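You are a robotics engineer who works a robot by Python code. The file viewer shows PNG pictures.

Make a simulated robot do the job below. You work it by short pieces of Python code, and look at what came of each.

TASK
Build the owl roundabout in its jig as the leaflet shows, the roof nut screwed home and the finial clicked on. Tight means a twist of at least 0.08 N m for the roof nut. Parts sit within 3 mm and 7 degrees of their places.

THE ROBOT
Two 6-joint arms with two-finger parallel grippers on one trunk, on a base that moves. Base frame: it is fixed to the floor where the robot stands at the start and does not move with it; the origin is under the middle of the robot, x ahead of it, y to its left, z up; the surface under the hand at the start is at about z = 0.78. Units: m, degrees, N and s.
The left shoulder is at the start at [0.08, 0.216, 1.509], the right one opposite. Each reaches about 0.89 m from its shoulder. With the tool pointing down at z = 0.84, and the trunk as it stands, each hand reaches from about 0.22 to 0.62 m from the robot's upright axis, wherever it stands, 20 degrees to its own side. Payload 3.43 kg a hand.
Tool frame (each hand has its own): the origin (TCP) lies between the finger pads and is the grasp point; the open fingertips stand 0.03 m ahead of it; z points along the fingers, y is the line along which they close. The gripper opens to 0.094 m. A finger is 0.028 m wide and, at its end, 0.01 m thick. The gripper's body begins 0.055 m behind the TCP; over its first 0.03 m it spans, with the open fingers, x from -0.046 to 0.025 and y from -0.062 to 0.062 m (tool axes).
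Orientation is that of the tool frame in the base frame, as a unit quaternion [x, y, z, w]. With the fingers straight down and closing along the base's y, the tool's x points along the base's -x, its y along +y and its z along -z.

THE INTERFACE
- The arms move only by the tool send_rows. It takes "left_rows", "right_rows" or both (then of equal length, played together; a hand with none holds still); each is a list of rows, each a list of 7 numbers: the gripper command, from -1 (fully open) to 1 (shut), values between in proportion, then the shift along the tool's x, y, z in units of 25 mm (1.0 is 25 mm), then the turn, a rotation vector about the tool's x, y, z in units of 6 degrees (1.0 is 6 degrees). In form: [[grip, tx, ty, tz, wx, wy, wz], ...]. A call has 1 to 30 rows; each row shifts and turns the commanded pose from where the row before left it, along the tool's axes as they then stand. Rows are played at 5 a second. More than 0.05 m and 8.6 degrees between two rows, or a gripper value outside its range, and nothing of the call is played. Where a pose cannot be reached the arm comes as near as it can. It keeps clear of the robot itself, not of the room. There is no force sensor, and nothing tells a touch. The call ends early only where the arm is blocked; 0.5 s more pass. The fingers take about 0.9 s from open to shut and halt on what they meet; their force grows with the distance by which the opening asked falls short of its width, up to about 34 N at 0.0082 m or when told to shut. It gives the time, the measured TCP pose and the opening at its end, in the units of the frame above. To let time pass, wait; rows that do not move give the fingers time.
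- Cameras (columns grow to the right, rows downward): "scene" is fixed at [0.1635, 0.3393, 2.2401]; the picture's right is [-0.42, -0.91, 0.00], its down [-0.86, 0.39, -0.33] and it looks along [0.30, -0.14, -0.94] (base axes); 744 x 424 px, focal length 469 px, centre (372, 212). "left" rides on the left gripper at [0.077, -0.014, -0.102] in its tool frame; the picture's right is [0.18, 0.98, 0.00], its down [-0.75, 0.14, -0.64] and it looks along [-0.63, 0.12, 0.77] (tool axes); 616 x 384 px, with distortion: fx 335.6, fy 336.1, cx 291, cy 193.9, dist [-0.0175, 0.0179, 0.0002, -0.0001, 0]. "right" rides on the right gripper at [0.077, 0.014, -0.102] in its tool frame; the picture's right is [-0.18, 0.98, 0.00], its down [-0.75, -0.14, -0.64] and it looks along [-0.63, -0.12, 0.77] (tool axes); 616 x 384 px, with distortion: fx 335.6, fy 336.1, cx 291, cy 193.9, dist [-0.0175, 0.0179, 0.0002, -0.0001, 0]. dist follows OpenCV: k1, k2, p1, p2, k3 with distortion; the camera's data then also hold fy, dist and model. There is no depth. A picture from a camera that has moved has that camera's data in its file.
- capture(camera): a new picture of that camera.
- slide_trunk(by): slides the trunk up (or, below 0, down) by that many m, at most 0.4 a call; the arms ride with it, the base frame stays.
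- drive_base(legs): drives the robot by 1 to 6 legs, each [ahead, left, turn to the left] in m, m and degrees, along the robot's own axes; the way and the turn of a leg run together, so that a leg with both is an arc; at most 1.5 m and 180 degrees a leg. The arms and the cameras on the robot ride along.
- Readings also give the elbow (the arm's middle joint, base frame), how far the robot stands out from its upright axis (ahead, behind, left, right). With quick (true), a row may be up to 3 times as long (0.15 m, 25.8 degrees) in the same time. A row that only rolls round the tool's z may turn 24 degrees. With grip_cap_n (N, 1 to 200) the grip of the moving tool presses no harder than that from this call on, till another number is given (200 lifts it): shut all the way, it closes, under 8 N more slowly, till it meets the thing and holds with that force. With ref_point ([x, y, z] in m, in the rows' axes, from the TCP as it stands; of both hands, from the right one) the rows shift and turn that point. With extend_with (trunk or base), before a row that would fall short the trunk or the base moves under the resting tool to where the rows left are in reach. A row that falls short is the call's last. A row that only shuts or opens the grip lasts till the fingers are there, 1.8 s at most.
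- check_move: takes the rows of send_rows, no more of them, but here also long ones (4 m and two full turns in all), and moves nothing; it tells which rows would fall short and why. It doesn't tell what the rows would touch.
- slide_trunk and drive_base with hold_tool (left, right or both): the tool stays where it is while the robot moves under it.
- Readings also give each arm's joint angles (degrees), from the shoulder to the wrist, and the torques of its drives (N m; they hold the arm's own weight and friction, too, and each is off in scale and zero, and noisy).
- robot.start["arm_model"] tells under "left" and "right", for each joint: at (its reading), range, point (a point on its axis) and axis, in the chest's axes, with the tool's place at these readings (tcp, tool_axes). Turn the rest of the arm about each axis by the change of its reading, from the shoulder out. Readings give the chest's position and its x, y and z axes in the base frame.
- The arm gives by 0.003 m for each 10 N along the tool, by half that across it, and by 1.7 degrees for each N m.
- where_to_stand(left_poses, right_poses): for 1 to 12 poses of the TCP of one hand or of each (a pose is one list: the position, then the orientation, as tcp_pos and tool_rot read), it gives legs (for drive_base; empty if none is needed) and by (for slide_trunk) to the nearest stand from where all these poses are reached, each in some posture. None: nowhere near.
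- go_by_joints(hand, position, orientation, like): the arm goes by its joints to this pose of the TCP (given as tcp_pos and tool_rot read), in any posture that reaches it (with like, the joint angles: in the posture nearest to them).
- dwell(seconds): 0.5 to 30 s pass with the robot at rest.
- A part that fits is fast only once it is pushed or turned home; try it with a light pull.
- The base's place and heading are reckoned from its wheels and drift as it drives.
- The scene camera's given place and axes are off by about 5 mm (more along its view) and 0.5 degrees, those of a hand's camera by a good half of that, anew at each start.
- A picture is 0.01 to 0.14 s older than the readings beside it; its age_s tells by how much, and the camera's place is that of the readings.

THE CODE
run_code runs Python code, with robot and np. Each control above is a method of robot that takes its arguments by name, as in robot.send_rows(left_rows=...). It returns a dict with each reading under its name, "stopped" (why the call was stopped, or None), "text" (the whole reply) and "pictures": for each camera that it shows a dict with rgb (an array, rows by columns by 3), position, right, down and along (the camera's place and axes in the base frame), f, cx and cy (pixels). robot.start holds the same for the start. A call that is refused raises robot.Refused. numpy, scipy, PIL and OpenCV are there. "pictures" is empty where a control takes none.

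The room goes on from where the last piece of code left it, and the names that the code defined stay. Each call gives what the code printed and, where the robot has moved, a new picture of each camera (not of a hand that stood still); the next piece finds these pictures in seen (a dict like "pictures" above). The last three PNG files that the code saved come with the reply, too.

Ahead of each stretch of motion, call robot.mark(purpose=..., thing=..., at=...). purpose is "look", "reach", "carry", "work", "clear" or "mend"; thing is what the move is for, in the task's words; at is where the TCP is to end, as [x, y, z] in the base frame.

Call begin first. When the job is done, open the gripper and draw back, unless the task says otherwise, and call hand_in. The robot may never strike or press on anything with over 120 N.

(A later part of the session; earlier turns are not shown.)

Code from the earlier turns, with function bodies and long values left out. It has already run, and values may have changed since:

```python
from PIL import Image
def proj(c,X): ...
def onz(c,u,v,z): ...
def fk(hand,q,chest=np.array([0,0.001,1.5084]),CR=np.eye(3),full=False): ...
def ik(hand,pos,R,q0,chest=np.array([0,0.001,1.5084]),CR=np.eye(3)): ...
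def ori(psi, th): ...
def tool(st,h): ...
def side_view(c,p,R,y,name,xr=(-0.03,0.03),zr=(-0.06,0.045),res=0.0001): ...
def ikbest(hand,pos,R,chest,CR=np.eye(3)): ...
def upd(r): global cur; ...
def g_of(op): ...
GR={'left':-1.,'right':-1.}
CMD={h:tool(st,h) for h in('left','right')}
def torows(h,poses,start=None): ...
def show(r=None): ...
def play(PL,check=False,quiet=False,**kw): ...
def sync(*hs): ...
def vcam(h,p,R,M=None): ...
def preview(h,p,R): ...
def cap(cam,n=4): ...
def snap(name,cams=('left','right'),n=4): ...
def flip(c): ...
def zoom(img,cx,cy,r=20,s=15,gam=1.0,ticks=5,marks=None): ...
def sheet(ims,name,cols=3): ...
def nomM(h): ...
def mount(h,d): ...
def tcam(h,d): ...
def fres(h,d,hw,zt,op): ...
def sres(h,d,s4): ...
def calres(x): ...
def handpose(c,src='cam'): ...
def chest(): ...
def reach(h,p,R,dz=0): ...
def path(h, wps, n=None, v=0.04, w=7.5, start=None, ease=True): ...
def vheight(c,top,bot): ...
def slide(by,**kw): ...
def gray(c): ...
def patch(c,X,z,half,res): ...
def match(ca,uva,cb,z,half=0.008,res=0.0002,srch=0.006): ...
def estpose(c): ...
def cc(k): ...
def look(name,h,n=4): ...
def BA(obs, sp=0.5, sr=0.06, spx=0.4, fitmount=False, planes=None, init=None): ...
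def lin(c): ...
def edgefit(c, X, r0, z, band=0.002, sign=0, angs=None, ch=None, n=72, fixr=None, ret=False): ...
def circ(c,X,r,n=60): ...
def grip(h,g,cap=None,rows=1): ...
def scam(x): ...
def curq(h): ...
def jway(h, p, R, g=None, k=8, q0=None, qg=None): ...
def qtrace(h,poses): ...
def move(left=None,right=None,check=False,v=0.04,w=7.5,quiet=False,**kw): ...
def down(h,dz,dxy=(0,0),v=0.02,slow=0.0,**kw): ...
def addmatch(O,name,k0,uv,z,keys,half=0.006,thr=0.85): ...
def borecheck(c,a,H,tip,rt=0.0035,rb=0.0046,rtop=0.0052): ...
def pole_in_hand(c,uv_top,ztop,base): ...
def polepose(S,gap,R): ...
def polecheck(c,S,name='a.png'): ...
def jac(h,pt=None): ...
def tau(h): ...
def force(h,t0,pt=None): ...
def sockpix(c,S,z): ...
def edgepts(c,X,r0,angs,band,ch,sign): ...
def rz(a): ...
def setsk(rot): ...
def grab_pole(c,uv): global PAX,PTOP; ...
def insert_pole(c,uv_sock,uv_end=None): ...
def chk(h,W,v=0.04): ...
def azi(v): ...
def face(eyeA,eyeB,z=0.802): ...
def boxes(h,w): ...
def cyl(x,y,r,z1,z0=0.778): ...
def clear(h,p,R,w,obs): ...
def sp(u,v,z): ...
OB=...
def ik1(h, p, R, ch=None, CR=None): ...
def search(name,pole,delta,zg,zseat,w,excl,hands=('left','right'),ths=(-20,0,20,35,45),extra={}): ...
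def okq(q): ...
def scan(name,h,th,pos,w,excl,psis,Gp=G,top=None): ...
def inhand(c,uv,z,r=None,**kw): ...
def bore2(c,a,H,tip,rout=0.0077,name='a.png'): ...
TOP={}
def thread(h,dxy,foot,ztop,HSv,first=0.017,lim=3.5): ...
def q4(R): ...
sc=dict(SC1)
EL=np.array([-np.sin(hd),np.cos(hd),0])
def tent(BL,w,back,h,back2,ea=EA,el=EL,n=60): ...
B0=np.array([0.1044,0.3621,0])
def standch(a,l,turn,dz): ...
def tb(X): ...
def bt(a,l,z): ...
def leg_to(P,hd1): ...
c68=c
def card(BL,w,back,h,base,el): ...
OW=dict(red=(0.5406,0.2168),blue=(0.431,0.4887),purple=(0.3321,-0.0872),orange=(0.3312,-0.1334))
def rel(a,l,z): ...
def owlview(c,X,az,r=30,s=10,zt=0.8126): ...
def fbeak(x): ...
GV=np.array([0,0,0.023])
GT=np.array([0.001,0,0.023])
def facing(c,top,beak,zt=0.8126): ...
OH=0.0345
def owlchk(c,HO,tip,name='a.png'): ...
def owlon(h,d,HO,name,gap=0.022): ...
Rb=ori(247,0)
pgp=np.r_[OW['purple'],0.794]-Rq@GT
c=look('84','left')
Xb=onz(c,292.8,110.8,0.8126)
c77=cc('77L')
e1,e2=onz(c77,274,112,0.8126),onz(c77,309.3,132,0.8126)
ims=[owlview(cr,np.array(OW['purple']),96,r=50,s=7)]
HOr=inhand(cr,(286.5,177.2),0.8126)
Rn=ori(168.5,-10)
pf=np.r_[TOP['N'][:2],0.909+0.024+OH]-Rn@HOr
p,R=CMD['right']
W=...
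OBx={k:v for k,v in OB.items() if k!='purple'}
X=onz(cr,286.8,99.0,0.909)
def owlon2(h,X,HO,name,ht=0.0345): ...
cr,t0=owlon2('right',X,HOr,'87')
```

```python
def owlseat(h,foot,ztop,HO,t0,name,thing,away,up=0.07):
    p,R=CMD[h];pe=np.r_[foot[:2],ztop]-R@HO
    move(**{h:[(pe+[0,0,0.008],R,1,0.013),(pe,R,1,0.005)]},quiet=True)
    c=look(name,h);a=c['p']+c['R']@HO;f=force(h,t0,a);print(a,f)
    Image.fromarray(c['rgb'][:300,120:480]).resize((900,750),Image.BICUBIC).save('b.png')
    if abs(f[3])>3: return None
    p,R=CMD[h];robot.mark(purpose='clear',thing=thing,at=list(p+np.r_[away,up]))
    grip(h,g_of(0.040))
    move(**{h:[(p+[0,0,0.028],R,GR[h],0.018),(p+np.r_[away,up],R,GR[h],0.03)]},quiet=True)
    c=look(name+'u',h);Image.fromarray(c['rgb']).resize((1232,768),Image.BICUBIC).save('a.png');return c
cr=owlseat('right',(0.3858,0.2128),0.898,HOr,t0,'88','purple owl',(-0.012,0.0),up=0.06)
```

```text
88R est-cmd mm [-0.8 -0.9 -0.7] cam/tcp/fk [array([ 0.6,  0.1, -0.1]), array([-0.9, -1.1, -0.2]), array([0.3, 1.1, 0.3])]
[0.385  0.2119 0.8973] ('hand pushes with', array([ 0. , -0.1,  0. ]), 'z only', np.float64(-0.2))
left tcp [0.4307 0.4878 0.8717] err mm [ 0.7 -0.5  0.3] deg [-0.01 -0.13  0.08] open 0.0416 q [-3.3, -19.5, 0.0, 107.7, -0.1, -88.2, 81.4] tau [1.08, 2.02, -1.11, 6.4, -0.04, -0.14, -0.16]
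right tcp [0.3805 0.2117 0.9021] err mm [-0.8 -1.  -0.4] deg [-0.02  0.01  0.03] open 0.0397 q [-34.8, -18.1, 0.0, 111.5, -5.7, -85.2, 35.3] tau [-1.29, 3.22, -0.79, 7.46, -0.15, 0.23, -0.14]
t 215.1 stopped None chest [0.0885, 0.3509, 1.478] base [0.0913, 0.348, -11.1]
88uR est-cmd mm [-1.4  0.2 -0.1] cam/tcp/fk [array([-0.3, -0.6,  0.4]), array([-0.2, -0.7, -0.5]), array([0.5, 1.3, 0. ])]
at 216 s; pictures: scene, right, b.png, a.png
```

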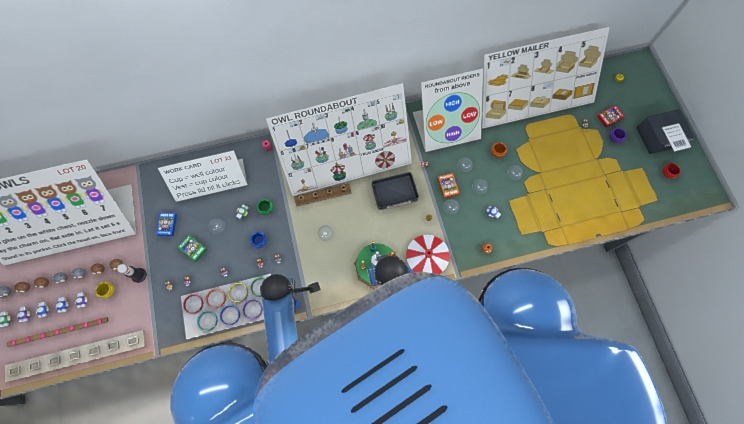

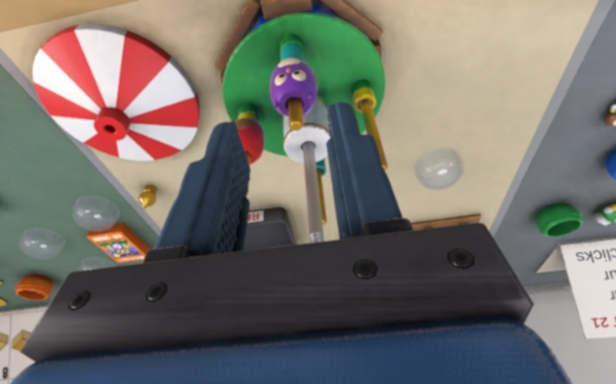

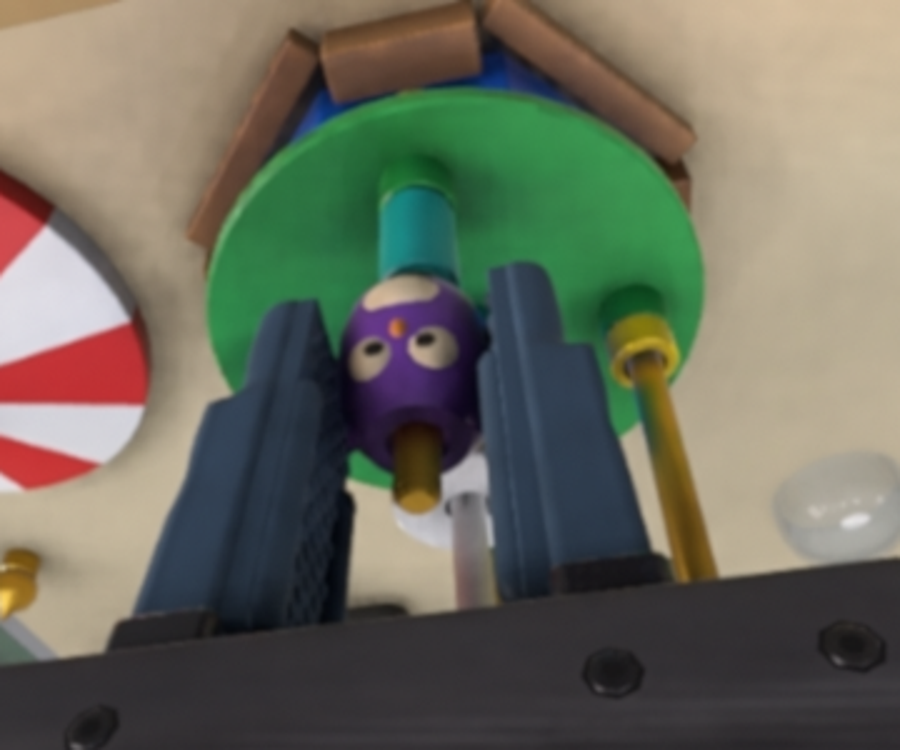

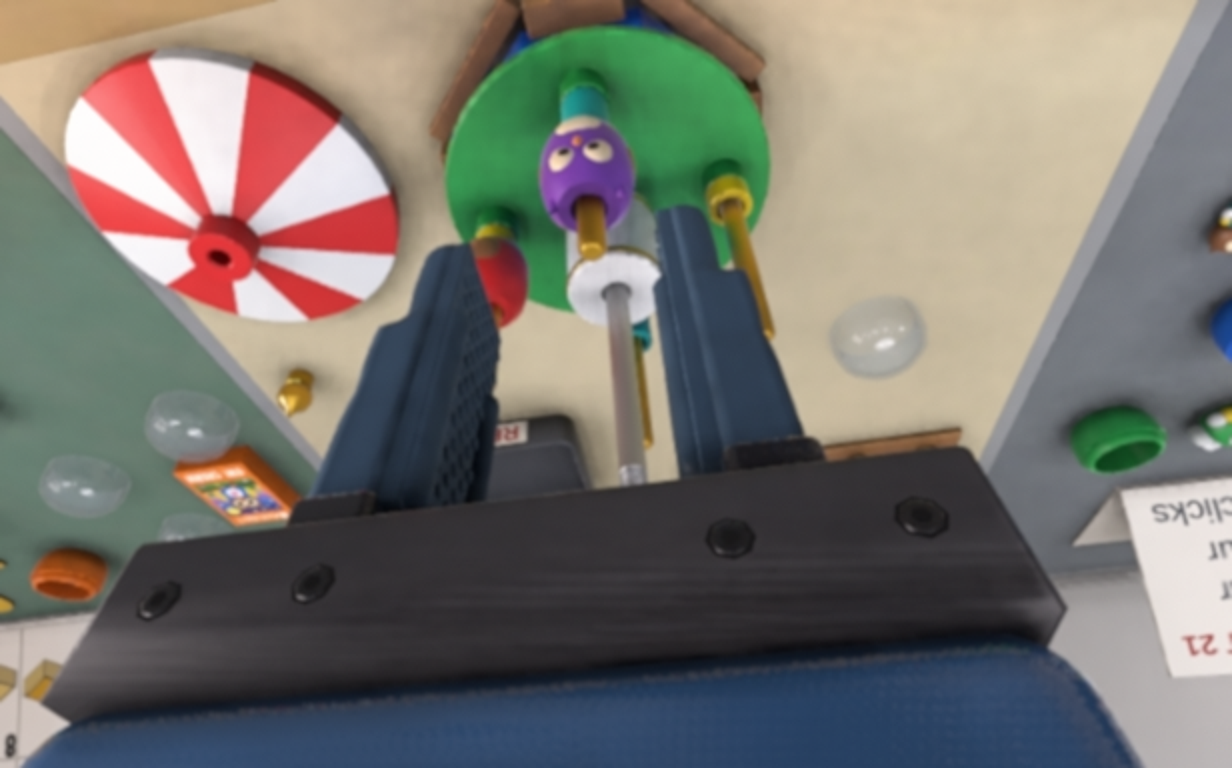

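```python
OB['purple']=cyl(0.3858,0.2128,0.014,0.8955,0.861)
OW['blue']=(0.4302,0.4872)
pgb=np.r_[OW['blue'],0.794]-Rb@GV
Rg=ori(168,-10);pgo=np.r_[OW['orange'],0.794]-Rg@GT
WR=[(np.array([0.34,0.13,0.96]),Rg,g_of(0.042)),(np.array([0.33,-0.06,0.915]),Rg),(pgo+[0,0,0.055],Rg,g_of(0.042),0.025)]
robot.mark(purpose='reach',thing='blue owl',at=list(pgb))
move(left=[(pgb,Rb)],right=WR,quiet=True)
c=look('89','left');cr=look('89','right')
sheet([owlview(c,np.array(OW['blue']),65,r=50,s=8),owlview(cr,np.array(OW['orange']),168,r=50,s=8)],'a.png',2)
```

```text
12 rows: right hand would fall short: row 7, 8, 9, 10, 11, 12 (row 7: the arm would meet the robot's body; short by 0.025 m and 0.0 degrees; another posture of the arm reaches the last pose; with extend_with the robot looks for a place from which the rows are in reach)
left [0.43  0.488 0.869] [ -4. -20.   0. 107.  -0. -88.  82.] 0.0
left [0.43  0.488 0.864] [ -4. -19.   0. 106.  -0. -87.  82.] 0.0
left [0.43  0.488 0.859] [ -4. -19.   0. 105.  -0. -86.  82.] 0.0
left [0.43  0.488 0.854] [ -4. -19.   0. 104.  -0. -85.  82.] 0.0
left [0.43  0.488 0.849] [ -4. -19.   0. 103.  -0. -84.  82.] 0.0
left [0.43  0.488 0.844] [ -4. -19.   0. 102.  -0. -83.  82.] 0.0
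left [0.43  0.488 0.839] [ -4. -19.   0. 101.  -0. -82.  82.] 0.0
left [0.43  0.488 0.834] [ -4. -18.   0. 100.  -0. -82.  82.] 0.0
left [0.43  0.487 0.829] [ -4. -18.   0.  99.  -0. -81.  82.] 0.0
left [0.43  0.487 0.824] [ -4. -18.   0.  98.  -0. -80.  82.] 0.0
left [0.43  0.487 0.819] [ -4. -18.   0.  97.  -0. -79.  82.] 0.0
left [0.43  0.487 0.817] [ -4. -18.   0.  96.   0. -79.  82.] 0.0
right [0.362 0.195 0.962] [-32. -22.   0. 125.  -5. -94.  32.] 0.0
right [0.35  0.159 0.961] [-24. -26.   0. 127.  -4. -92.  24.] 0.0
right [0.34  0.122 0.958] [-13. -28.   0. 128.  -2. -90.  14.] 0.0
right [0.338 0.085 0.949] [ -1. -28.   0. 127.  -0. -88.   2.] 0.0
right [0.336 0.048 0.941] [ 10. -27.   0. 124.   2. -88.  -9.] 0.0
right [0.334 0.011 0.932] [ 20. -24.   0. 121.   3. -87. -19.] 0.0
right [ 0.332 -0.026  0.923] [ 28. -21.   0. 117.   5. -87. -27.] 0.0
right [ 0.33  -0.062  0.914] [ 35. -17.   0. 113.   6. -87. -34.] 0.0
right [ 0.329 -0.082  0.902] [ 38. -15.   0. 109.   6. -86. -38.] 0.0
right [ 0.328 -0.103  0.89 ] [ 41. -12.   0. 105.   7. -85. -41.] 0.0
right [ 0.327 -0.123  0.878] [ 44. -10.   0. 100.   7. -83. -43.] 0.0
right [ 0.327 -0.134  0.872] [ 45.  -8.   0.  98.   7. -82. -45.] 0.0
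Traceback (most recent call last):
  File "code137", line 7, in <module>
    move(left=[(pgb,Rb)],right=WR,quiet=True)
    ~~~~^^^^^^^^^^^^^^^^^^^^^^^^^^^^^^^^^^^^^
  File "code30", line 28, in move
    raise RuntimeError('would fall short')
RuntimeError: would fall short
at 216 s; pictures: scene
```

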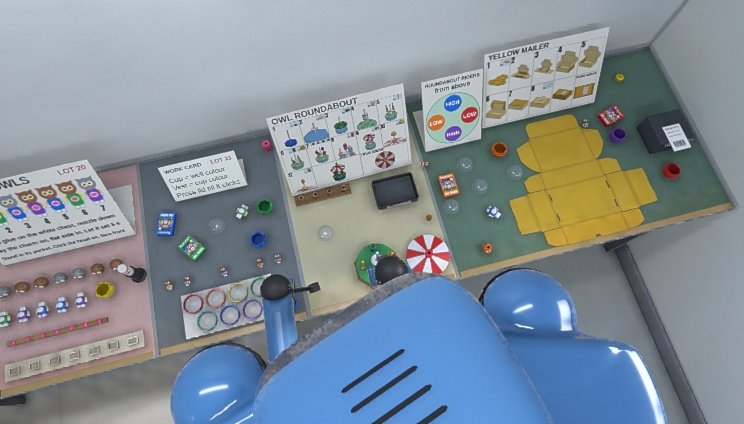

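```python
WR=[(np.array([0.365,0.15,0.962]),Rg,g_of(0.042)),(np.array([0.385,0.06,0.945]),Rg),(np.array([0.375,-0.05,0.915]),Rg),(pgo+[0,0,0.055],Rg,g_of(0.042),0.03)]
print([clear('right',p,R,0.042,OB) for p,R,g in path('right',WR)])
print(robot.check_move(right_rows=torows('right',path('right',WR+[(pgo,Rg)])))['text'])
```

```text
[(23, 'poleN'), (31, 'poleN'), (31, 'poleR'), (48, 'poleR'), (75, 'roof'), (64, 'roof'), (62, 'roof'), (76, 'roof'), (57, 'orange'), (43, 'orange'), (32, 'orange'), (28, 'orange')]
every row is in reach
at 216 s; pictures: scene
```

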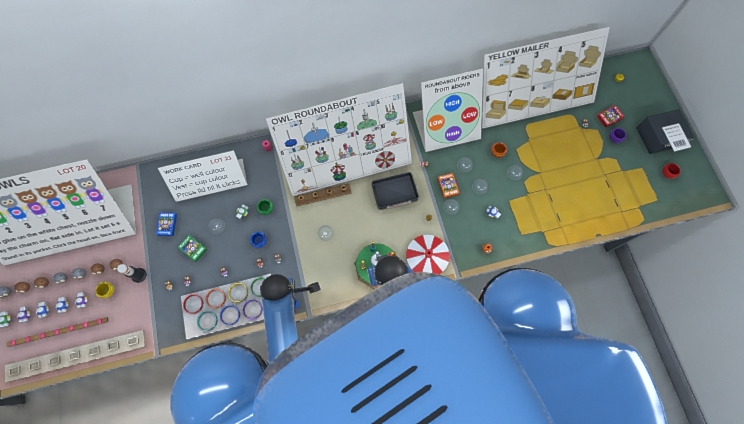

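```python
move(left=[(pgb,Rb)],right=WR,quiet=True)
c=look('89','left');cr=look('89','right')
sheet([owlview(c,np.array(OW['blue']),65,r=50,s=8),owlview(cr,np.array(OW['orange']),168,r=50,s=8)],'a.png',2)
```

```text
89L est-cmd mm [1.5 0.7 1.2] cam/tcp/fk [array([ 0.2, -1.2, -0.5]), array([-0.1,  0.5,  0.8]), array([-0.1,  0.7, -0.4])]
89R est-cmd mm [3.6 0.5 0. ] cam/tcp/fk [array([-0.1,  0.3, -0.7]), array([ 0.1, -0.5,  0.1]), array([0.1, 0.2, 0.5])]
at 219 s; pictures: scene, right, left, a.png
```

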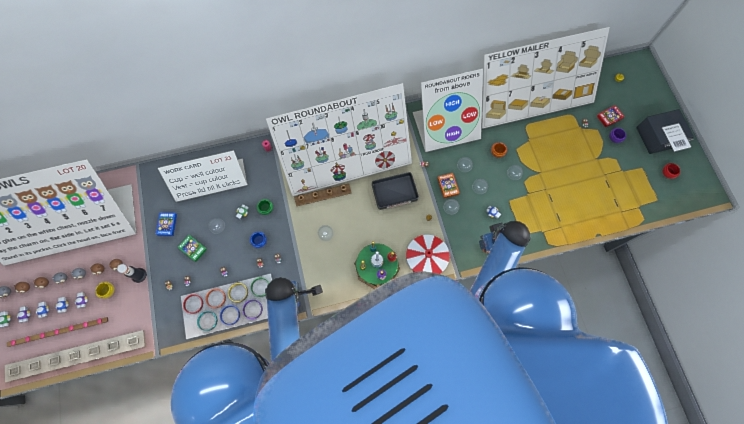

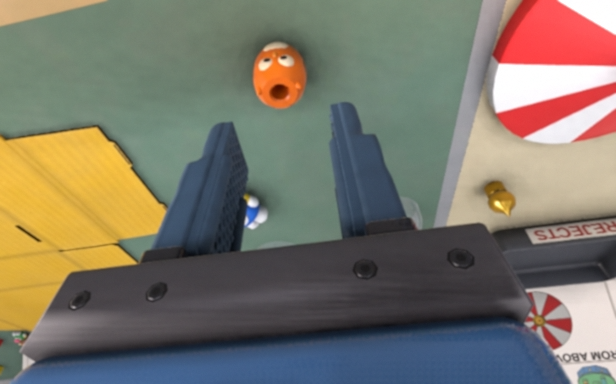

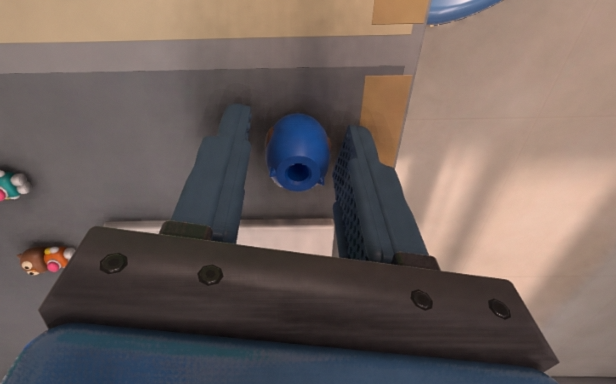

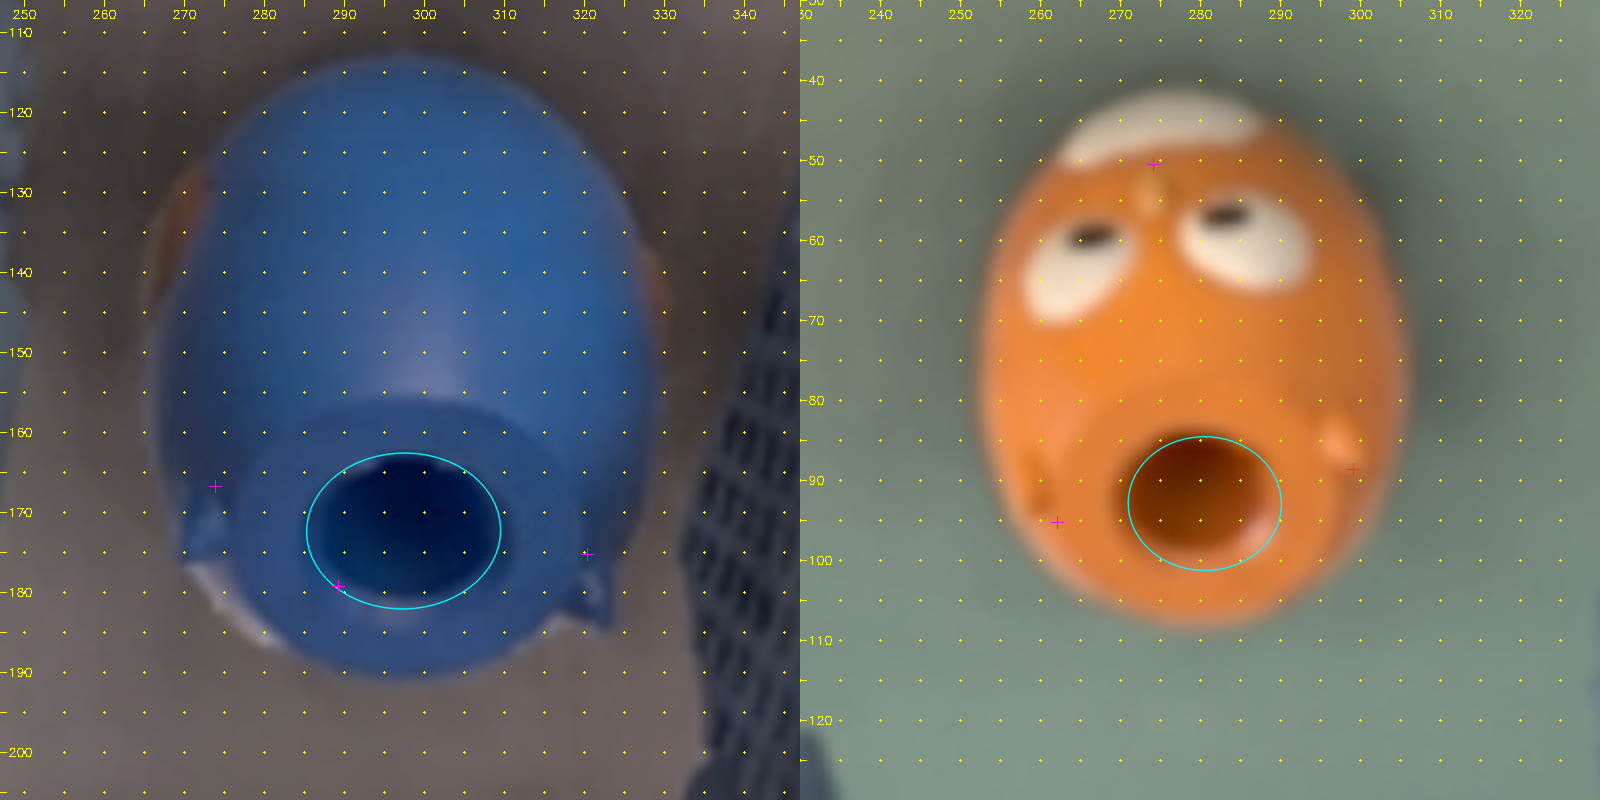

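```python
Xo,fo,_=facing(cr,(279.5,92.8),(274,54.5));print(Xo,fo,_)
e1,e2=onz(c,269.5,176.3,0.8126),onz(c,323.2,184.5,0.8126);print('blue',np.degrees(np.arctan2(*(e2-e1)[1::-1]))-90)
grip('left',1,cap=10)
c=look('90','left')
c83=cc('83L');c88=cc('88uR');c86=cc('86R')
sheet([owlview(c,np.array(OW['blue']),65,r=50,s=6),zoom(c83,*proj(c83,TOP['F'])[0],15,20,marks=[proj(c83,TOP['F'])]),zoom(c86,*proj(c86,TOP['L'])[0],15,20,marks=[proj(c86,TOP['L'])])],'a.png',3)
```

```text
[ 0.3296 -0.1346  0.8126] 166.70810823811183 [0.1 0.4]
blue 66.94379176574353
left tcp [0.4314 0.4885 0.8189] err mm [-0.3  0.6  0.7] deg [ 0.01 -0.02  0.55] open 0.0285 q [-3.5, -17.4, 0.0, 96.1, -0.1, -78.9, 82.1] tau [1.01, 3.22, -0.87, 6.07, -0.11, -0.22, -0.18]
right tcp [ 0.3306 -0.1335  0.8725] err mm [ 0.1 -0.5  0.6] deg [-0.13  0.18 -0.09] open 0.0417 q [44.1, -8.2, 0.0, 97.8, 6.6, -82.3, -43.8] tau [-1.36, 5.56, -0.69, 7.03, 0.14, 0.16, -0.05]
t 220.8 stopped None chest [0.0885, 0.3509, 1.478] base [0.0913, 0.348, -11.1]
90L est-cmd mm [-0.3 -0.1 -0.4] cam/tcp/fk [array([-0.2, -1.6, -1.1]), array([0.1, 0.7, 1.1]), array([0.2, 0.9, 0. ])]
at 221 s; pictures: scene, left, a.png
```

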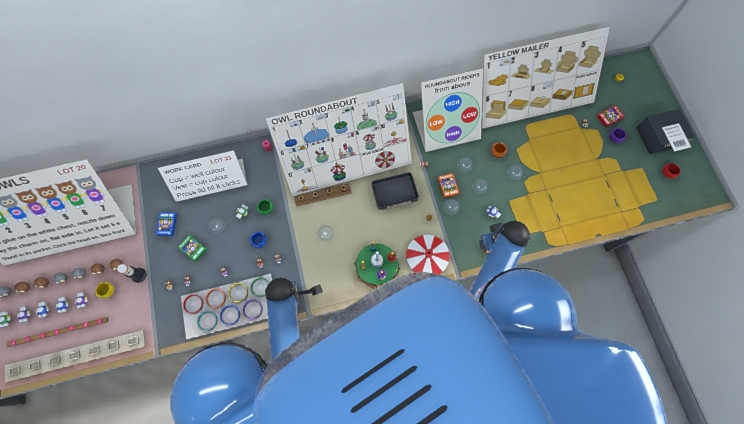

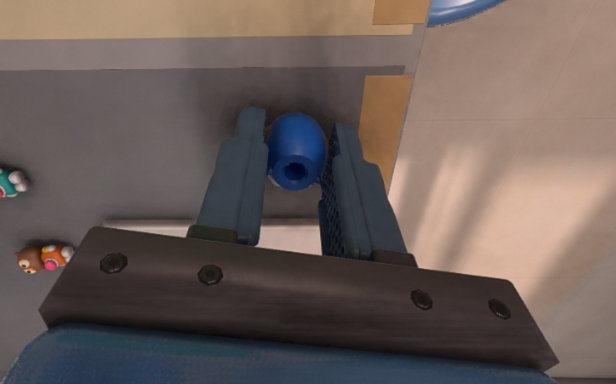

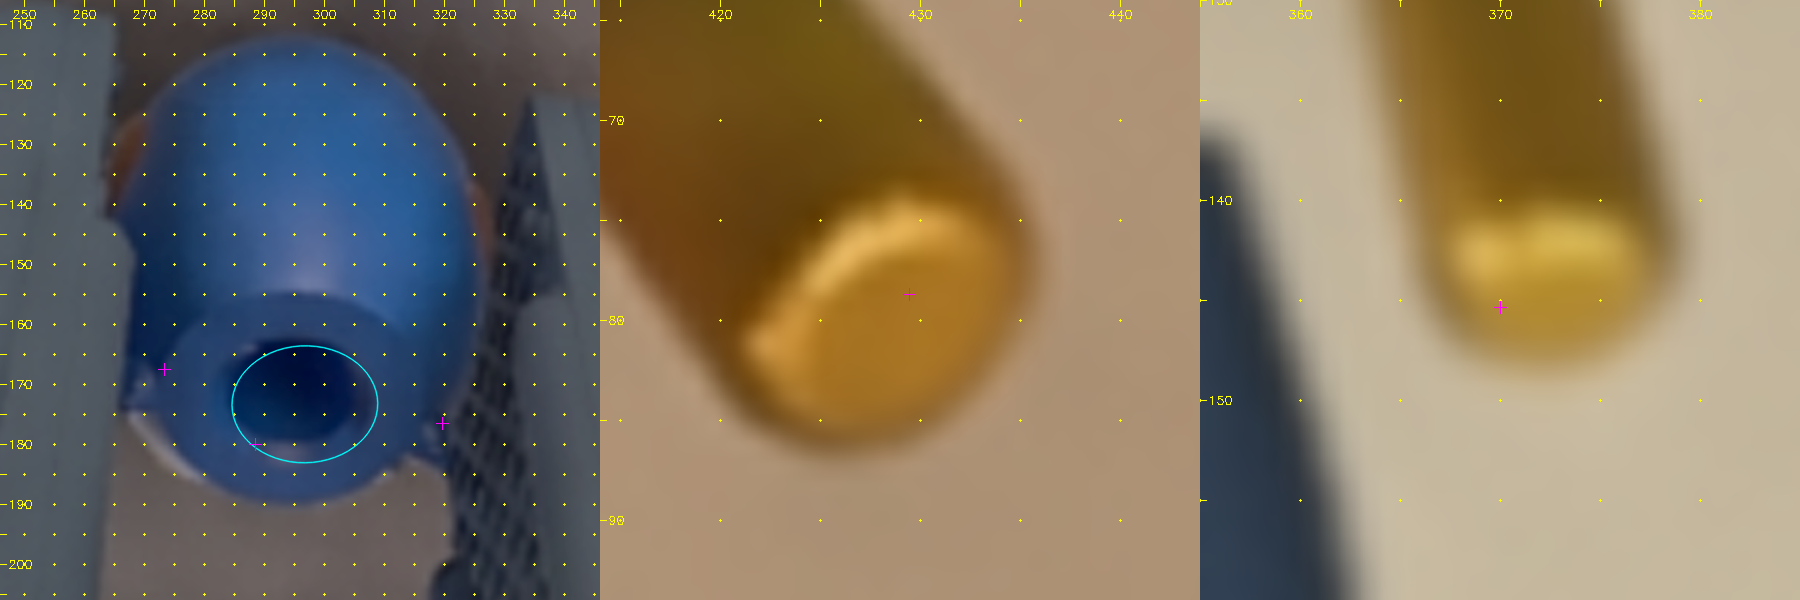

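```python
HO=inhand(c,(294.7,172.3),0.8126)
TOP['F']=onz(c83,429.3,81,0.909);TOP['L']=onz(c86,372.3,145.3,0.909);print(TOP)
Ro=ori(170.5,0)
pf=np.r_[TOP['F'][:2],0.909+0.025+OH]-Ro@HO
p,R=CMD['left']
W=[(p+[0,0,0.035],R,1,0.02),(np.array([0.47,0.41,0.92]),ori(225,0)),(np.array([0.505,0.28,0.97]),ori(185,0)),(pf+[0.008,0.015,0.004],Ro,1,0.03),(pf,Ro,1,0.01)]
OBx={k:v for k,v in OB.items() if k!='blue'}
print([clear('left',p,R,0.028,OBx) for p,R,g in path('left',W,w=8.2)],clear('left',pf-[0,0,0.07],Ro,0.04,{k:v for k,v in OBx.items() if k!='poleF'}))
OW['orange']=tuple(Xo[:2]);Rg=ori(167,-10);pgo=np.r_[OW['orange'],0.794]-Rg@GT
robot.mark(purpose='carry',thing='blue owl',at=list(np.r_[TOP['F'][:2],0.898]-Ro@HO))
move(left=W,right=[(pgo,Rg)],w=8.2,quiet=True)
c=look('91','left');cr=look('91','right')
a=owlchk(c,HO,TOP['F'])
sheet([owlview(cr,np.array(OW['orange']),167,r=50,s=8)],'b.png',1)
```

```text
in hand [ 0.0015 -0.0001  0.0052]
{'F': array([0.4765, 0.1958, 0.909 ]), 'R': array([0.4226, 0.1595, 0.909 ]), 'L': array([0.4356, 0.248 , 0.909 ]), 'N': array([0.3858, 0.2131, 0.909 ])}
[(66, 'ring'), (70, 'ring'), (89, 'ring'), (116, 'ring'), (116, 'poleL'), (108, 'poleL'), (87, 'poleL'), (70, 'poleL'), (58, 'poleL'), (55, 'poleL'), (46, 'poleF'), (36, 'poleF'), (31, 'shaft'), (30, 'shaft'), (29, 'shaft')] (18, 'shaft')
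91L est-cmd mm [-3.2 -0.1  0.6] cam/tcp/fk [array([-0.8, -0.9, -0.7]), array([-0.1, -0.6,  0.5]), array([0.9, 1.5, 0.3])]
91R est-cmd mm [-2.3 -1.3  1.6] cam/tcp/fk [array([-0.9, -0.8, -0.2]), array([0.2, 0. , 0.1]), array([0.7, 0.8, 0.2])]
owl top [0.4733 0.1956 0.9691] pole [0.4765 0.1958 0.909 ] axis at tip px [[294.4847 104.7188]] pole px [[294.5493 110.2773]]
at 224 s; pictures: scene, right, left, a.png, b.png
```

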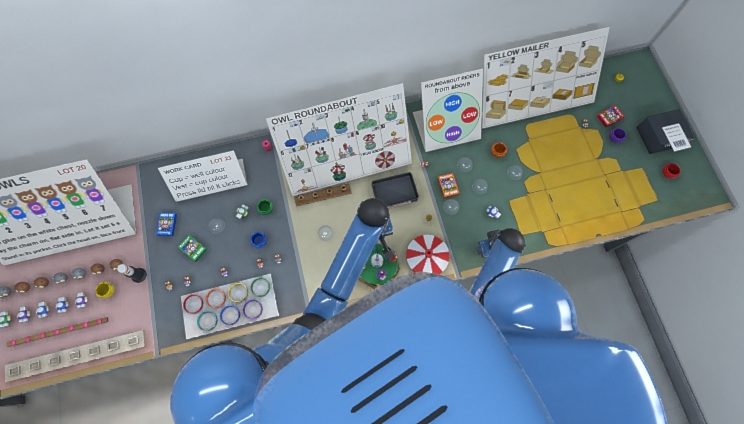

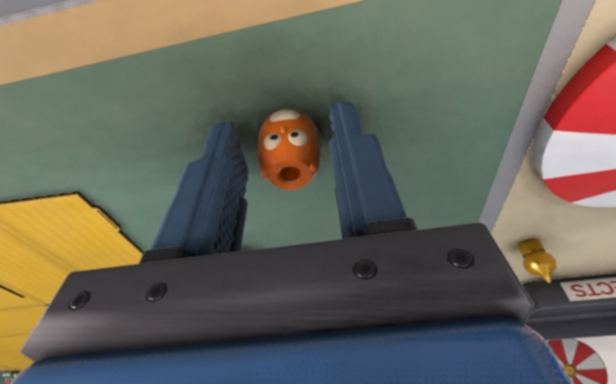

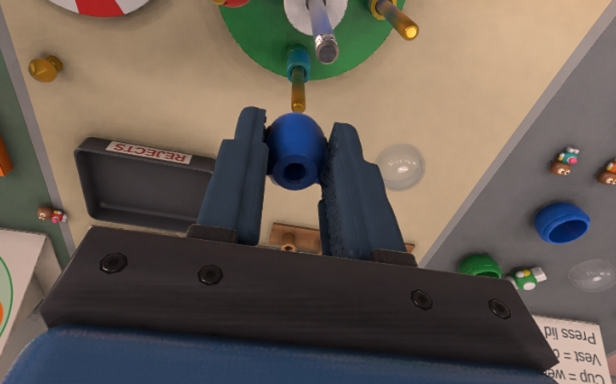

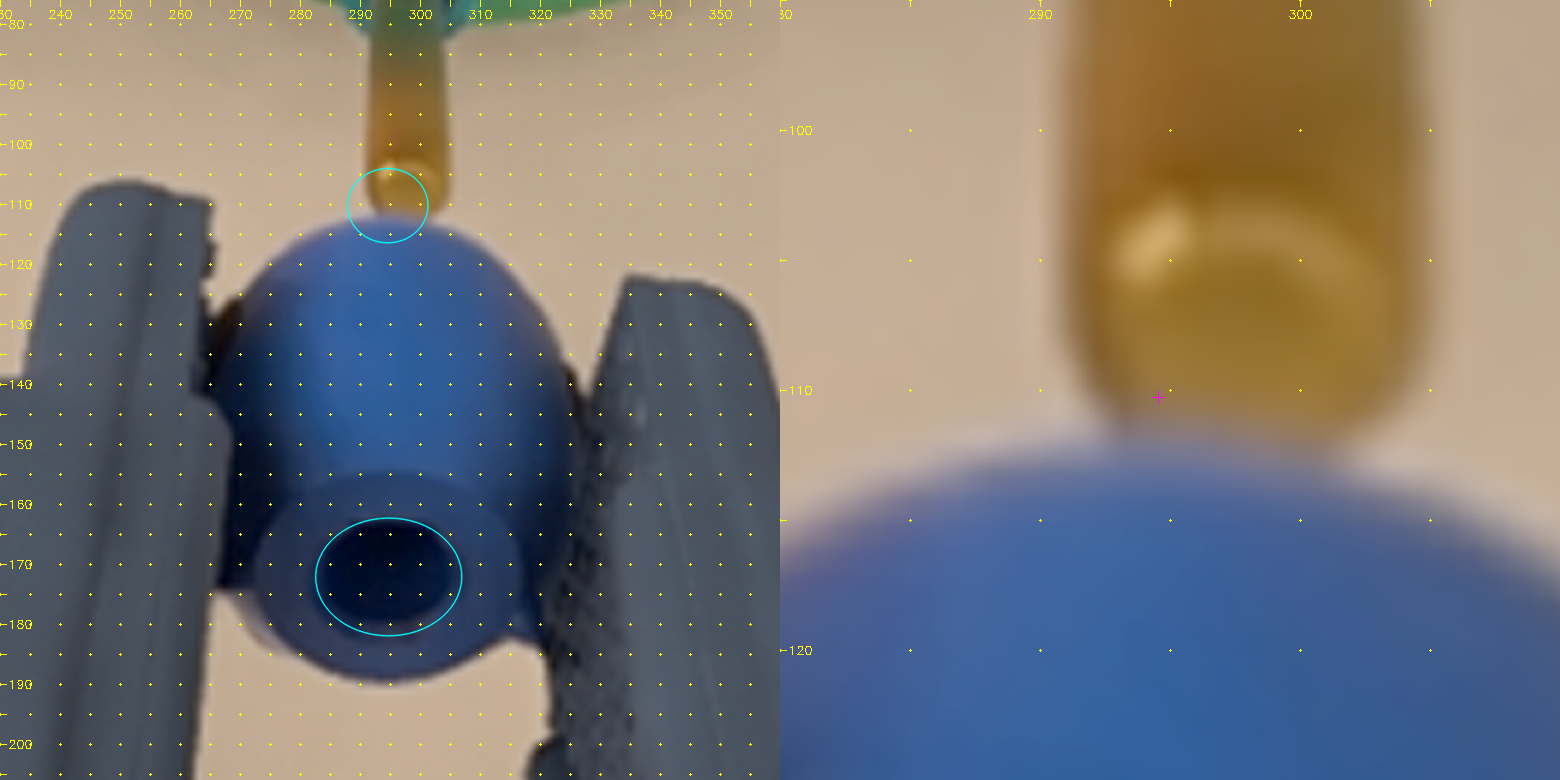

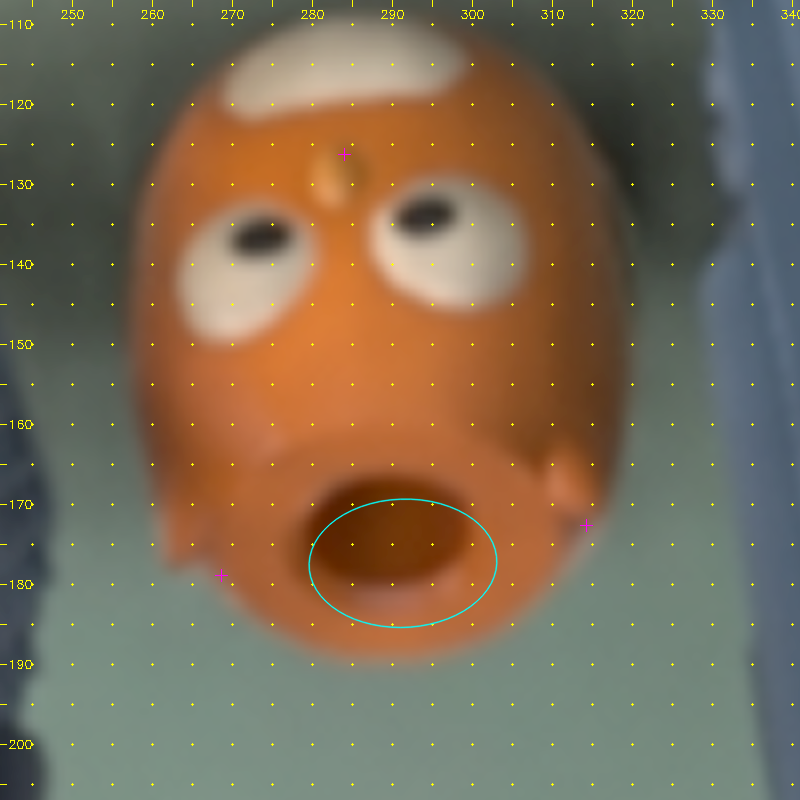

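```python
X=onz(c,297.9,108.6,0.909);print(X)
c,t0=owlon2('left',X,HO,'92')
```

```text
[0.4755 0.1975 0.909 ]
92aL est-cmd mm [ 1.1 -0.2  1.5] cam/tcp/fk [array([ 0.5, -1.4, -0.5]), array([-0.8, -0.1,  0.2]), array([0.3, 1.5, 0.3])]
left over [-0.0011  0.0002]
92L est-cmd mm [-0.2 -0.1  0.8] cam/tcp/fk [array([-0.2, -1.1, -0.7]), array([-0. , -0.4,  0.5]), array([0.2, 1.5, 0.1])]
[0.4756 0.1973 0.9318] ('hand pushes with', array([0.1, 0.1, 0.1]), 'z only', np.float64(0.0))
at 227 s; pictures: scene, left, a.png
```

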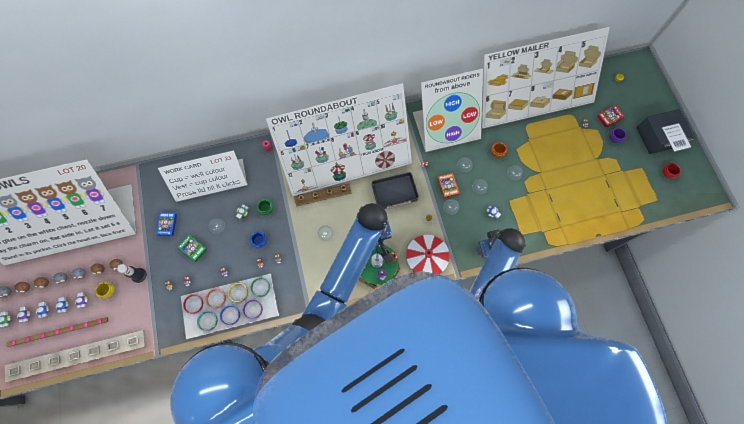

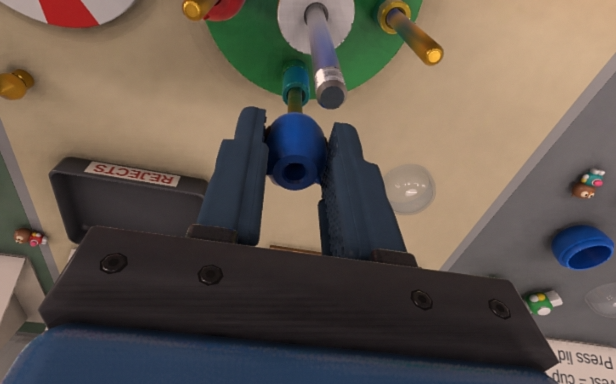

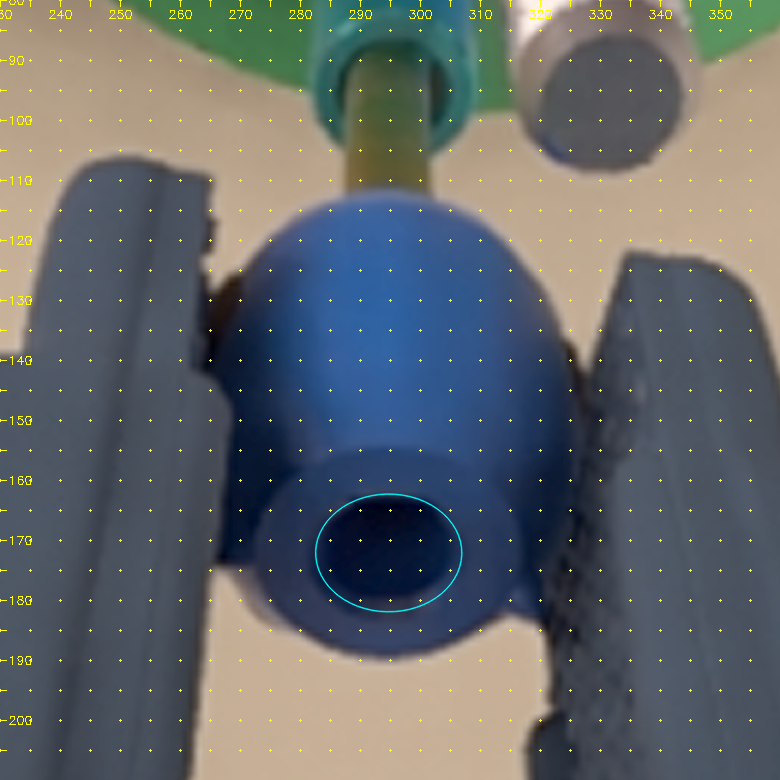

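```python
c=owlseat('left',(0.4752,0.1968),0.8975,HO,t0,'93','blue owl',(0.012,0.002),up=0.065)
```

```text
93L est-cmd mm [ 0.4  0.4 -1.8] cam/tcp/fk [array([-1. , -1.5, -0.1]), array([ 1. , -0.2, -0.3]), array([0. , 1.7, 0.4])]
[0.4756 0.1972 0.8957] ('hand pushes with', array([0.2, 0. , 0.4]), 'z only', np.float64(0.0))
left tcp [0.4782 0.1968 0.9004] err mm [ 1.2 -0.3 -0.5] deg [-0.04 -0.11  0.02] open 0.0397 q [-41.1, 13.6, 0.0, 78.0, 0.1, -91.4, 42.5] tau [1.29, 13.67, -0.88, 5.88, -0.11, -0.15, -0.21]
right tcp [ 0.3247 -0.1352  0.8187] err mm [0.4 0.  0.3] deg [-0.03  0.07 -0.04] open 0.0417 q [45.2, -6.7, 0.0, 86.5, 7.0, -72.6, -45.5] tau [-1.13, 6.39, -0.22, 6.62, 0.09, 0.21, -0.12]
t 228.9 stopped None chest [0.0886, 0.3508, 1.478] base [0.0913, 0.348, -11.1]
93uL est-cmd mm [-0.9  1.6  2.7] cam/tcp/fk [array([-0.5, -1.5,  0.4]), array([ 0.2,  0.1, -0.5]), array([0.3, 1.4, 0.1])]
at 230 s; pictures: scene, left, b.png, a.png
```

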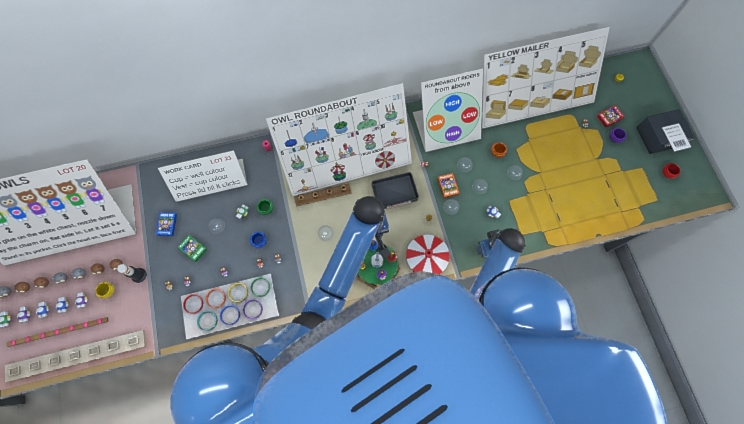

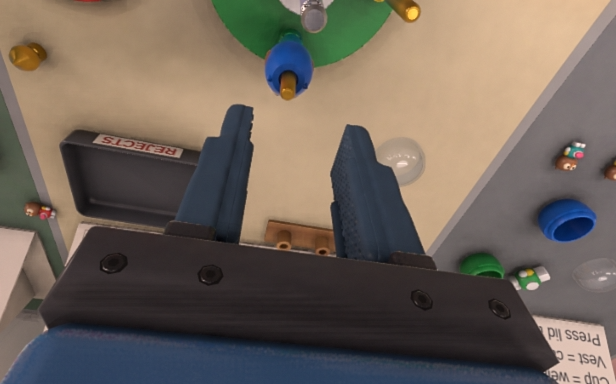

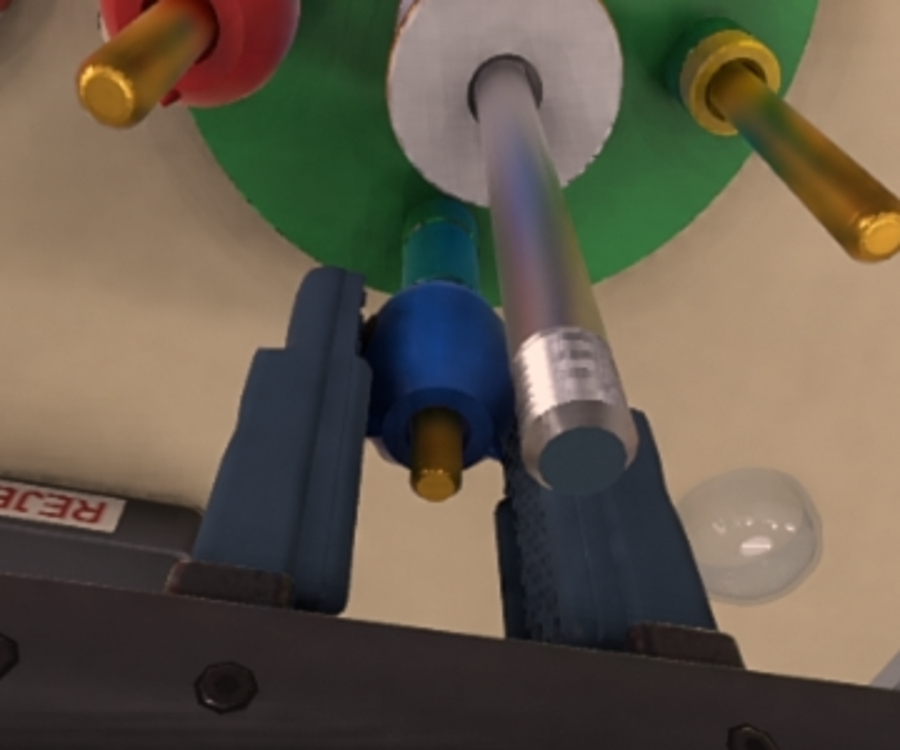

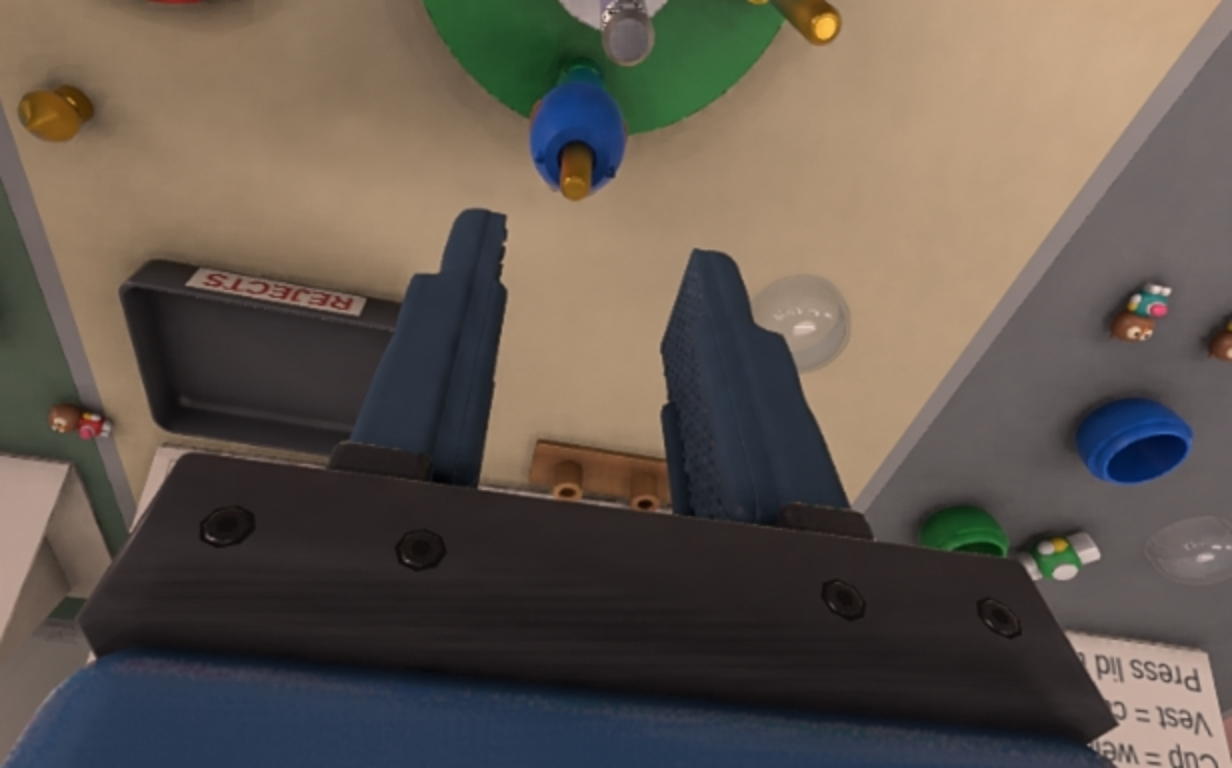

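```python
OB['blue']=cyl(0.4752,0.1968,0.014,0.8955,0.861)
c93=c
robot.mark(purpose='reach',thing='orange owl',at=list(pgo))
grip('right',1,cap=10)
cr=look('94','right')
sheet([owlview(cr,np.array(OW['orange']),167,r=50,s=7),zoom(c93,*proj(c93,TOP['L'])[0],14,25,marks=[proj(c93,TOP['L'])])],'a.png',2)
zs=np.linspace(0.79,0.86,141);Xb_=onz(sc,267.7,147.8,0.778);X=np.array([onz(sc,265.5,143.1,z) for z in zs]);i=np.argmin(np.linalg.norm((X-Xb_)[:,:2],axis=1));print('sleeve',X[i],tb(X[i]),tb(Xb_))
SL=X[i].copy()
zs=np.linspace(0.78,1.1,321);X=np.array([onz(sc,266,118.3,z) for z in zs]);i=np.argmin(abs((X-B0)@EL-0.111));print('leaflet top left',tb(X[i]))
print('bench far edge',tb(onz(c68,170,18.5,0.778)),tb(onz(c68,260,11,0.778)),tb(onz(sc,268,133,0.778)))
```

```text
left tcp [0.488  0.2008 0.9676] err mm [-0.1  0.1 -1. ] deg [0.06 0.09 0.07] open 0.0397 q [-39.8, 14.3, 0.0, 89.0, 0.1, -103.1, 41.2] tau [1.16, 13.97, -1.04, 6.61, -0.08, -0.15, -0.21]
right tcp [ 0.3247 -0.1356  0.8186] err mm [ 0.4 -0.4  0.2] deg [-0.28 -0.25 -0.17] open 0.0286 q [45.2, -6.8, 0.0, 86.5, 7.1, -72.3, -45.4] tau [-1.26, 5.37, -0.73, 6.54, 0.06, 0.23, -0.1]
t 231.7 stopped None chest [0.0885, 0.351, 1.478] base [0.0913, 0.348, -11.1]
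94R est-cmd mm [1.1 0.1 0.4] cam/tcp/fk [array([ 0.8, -0.2,  0.1]), array([-0.8, -0.5, -0.2]), array([-0. ,  0.7,  0.1])]
sleeve [0.971  0.3676 0.813 ] [0.852 0.157 0.813] [0.852 0.158 0.778]
leaflet top left [0.782 0.111 1.072]
bench far edge [0.911 0.594 0.778] [0.909 0.506 0.778] [0.909 0.145 0.778]
at 232 s; pictures: scene, right, a.png
```

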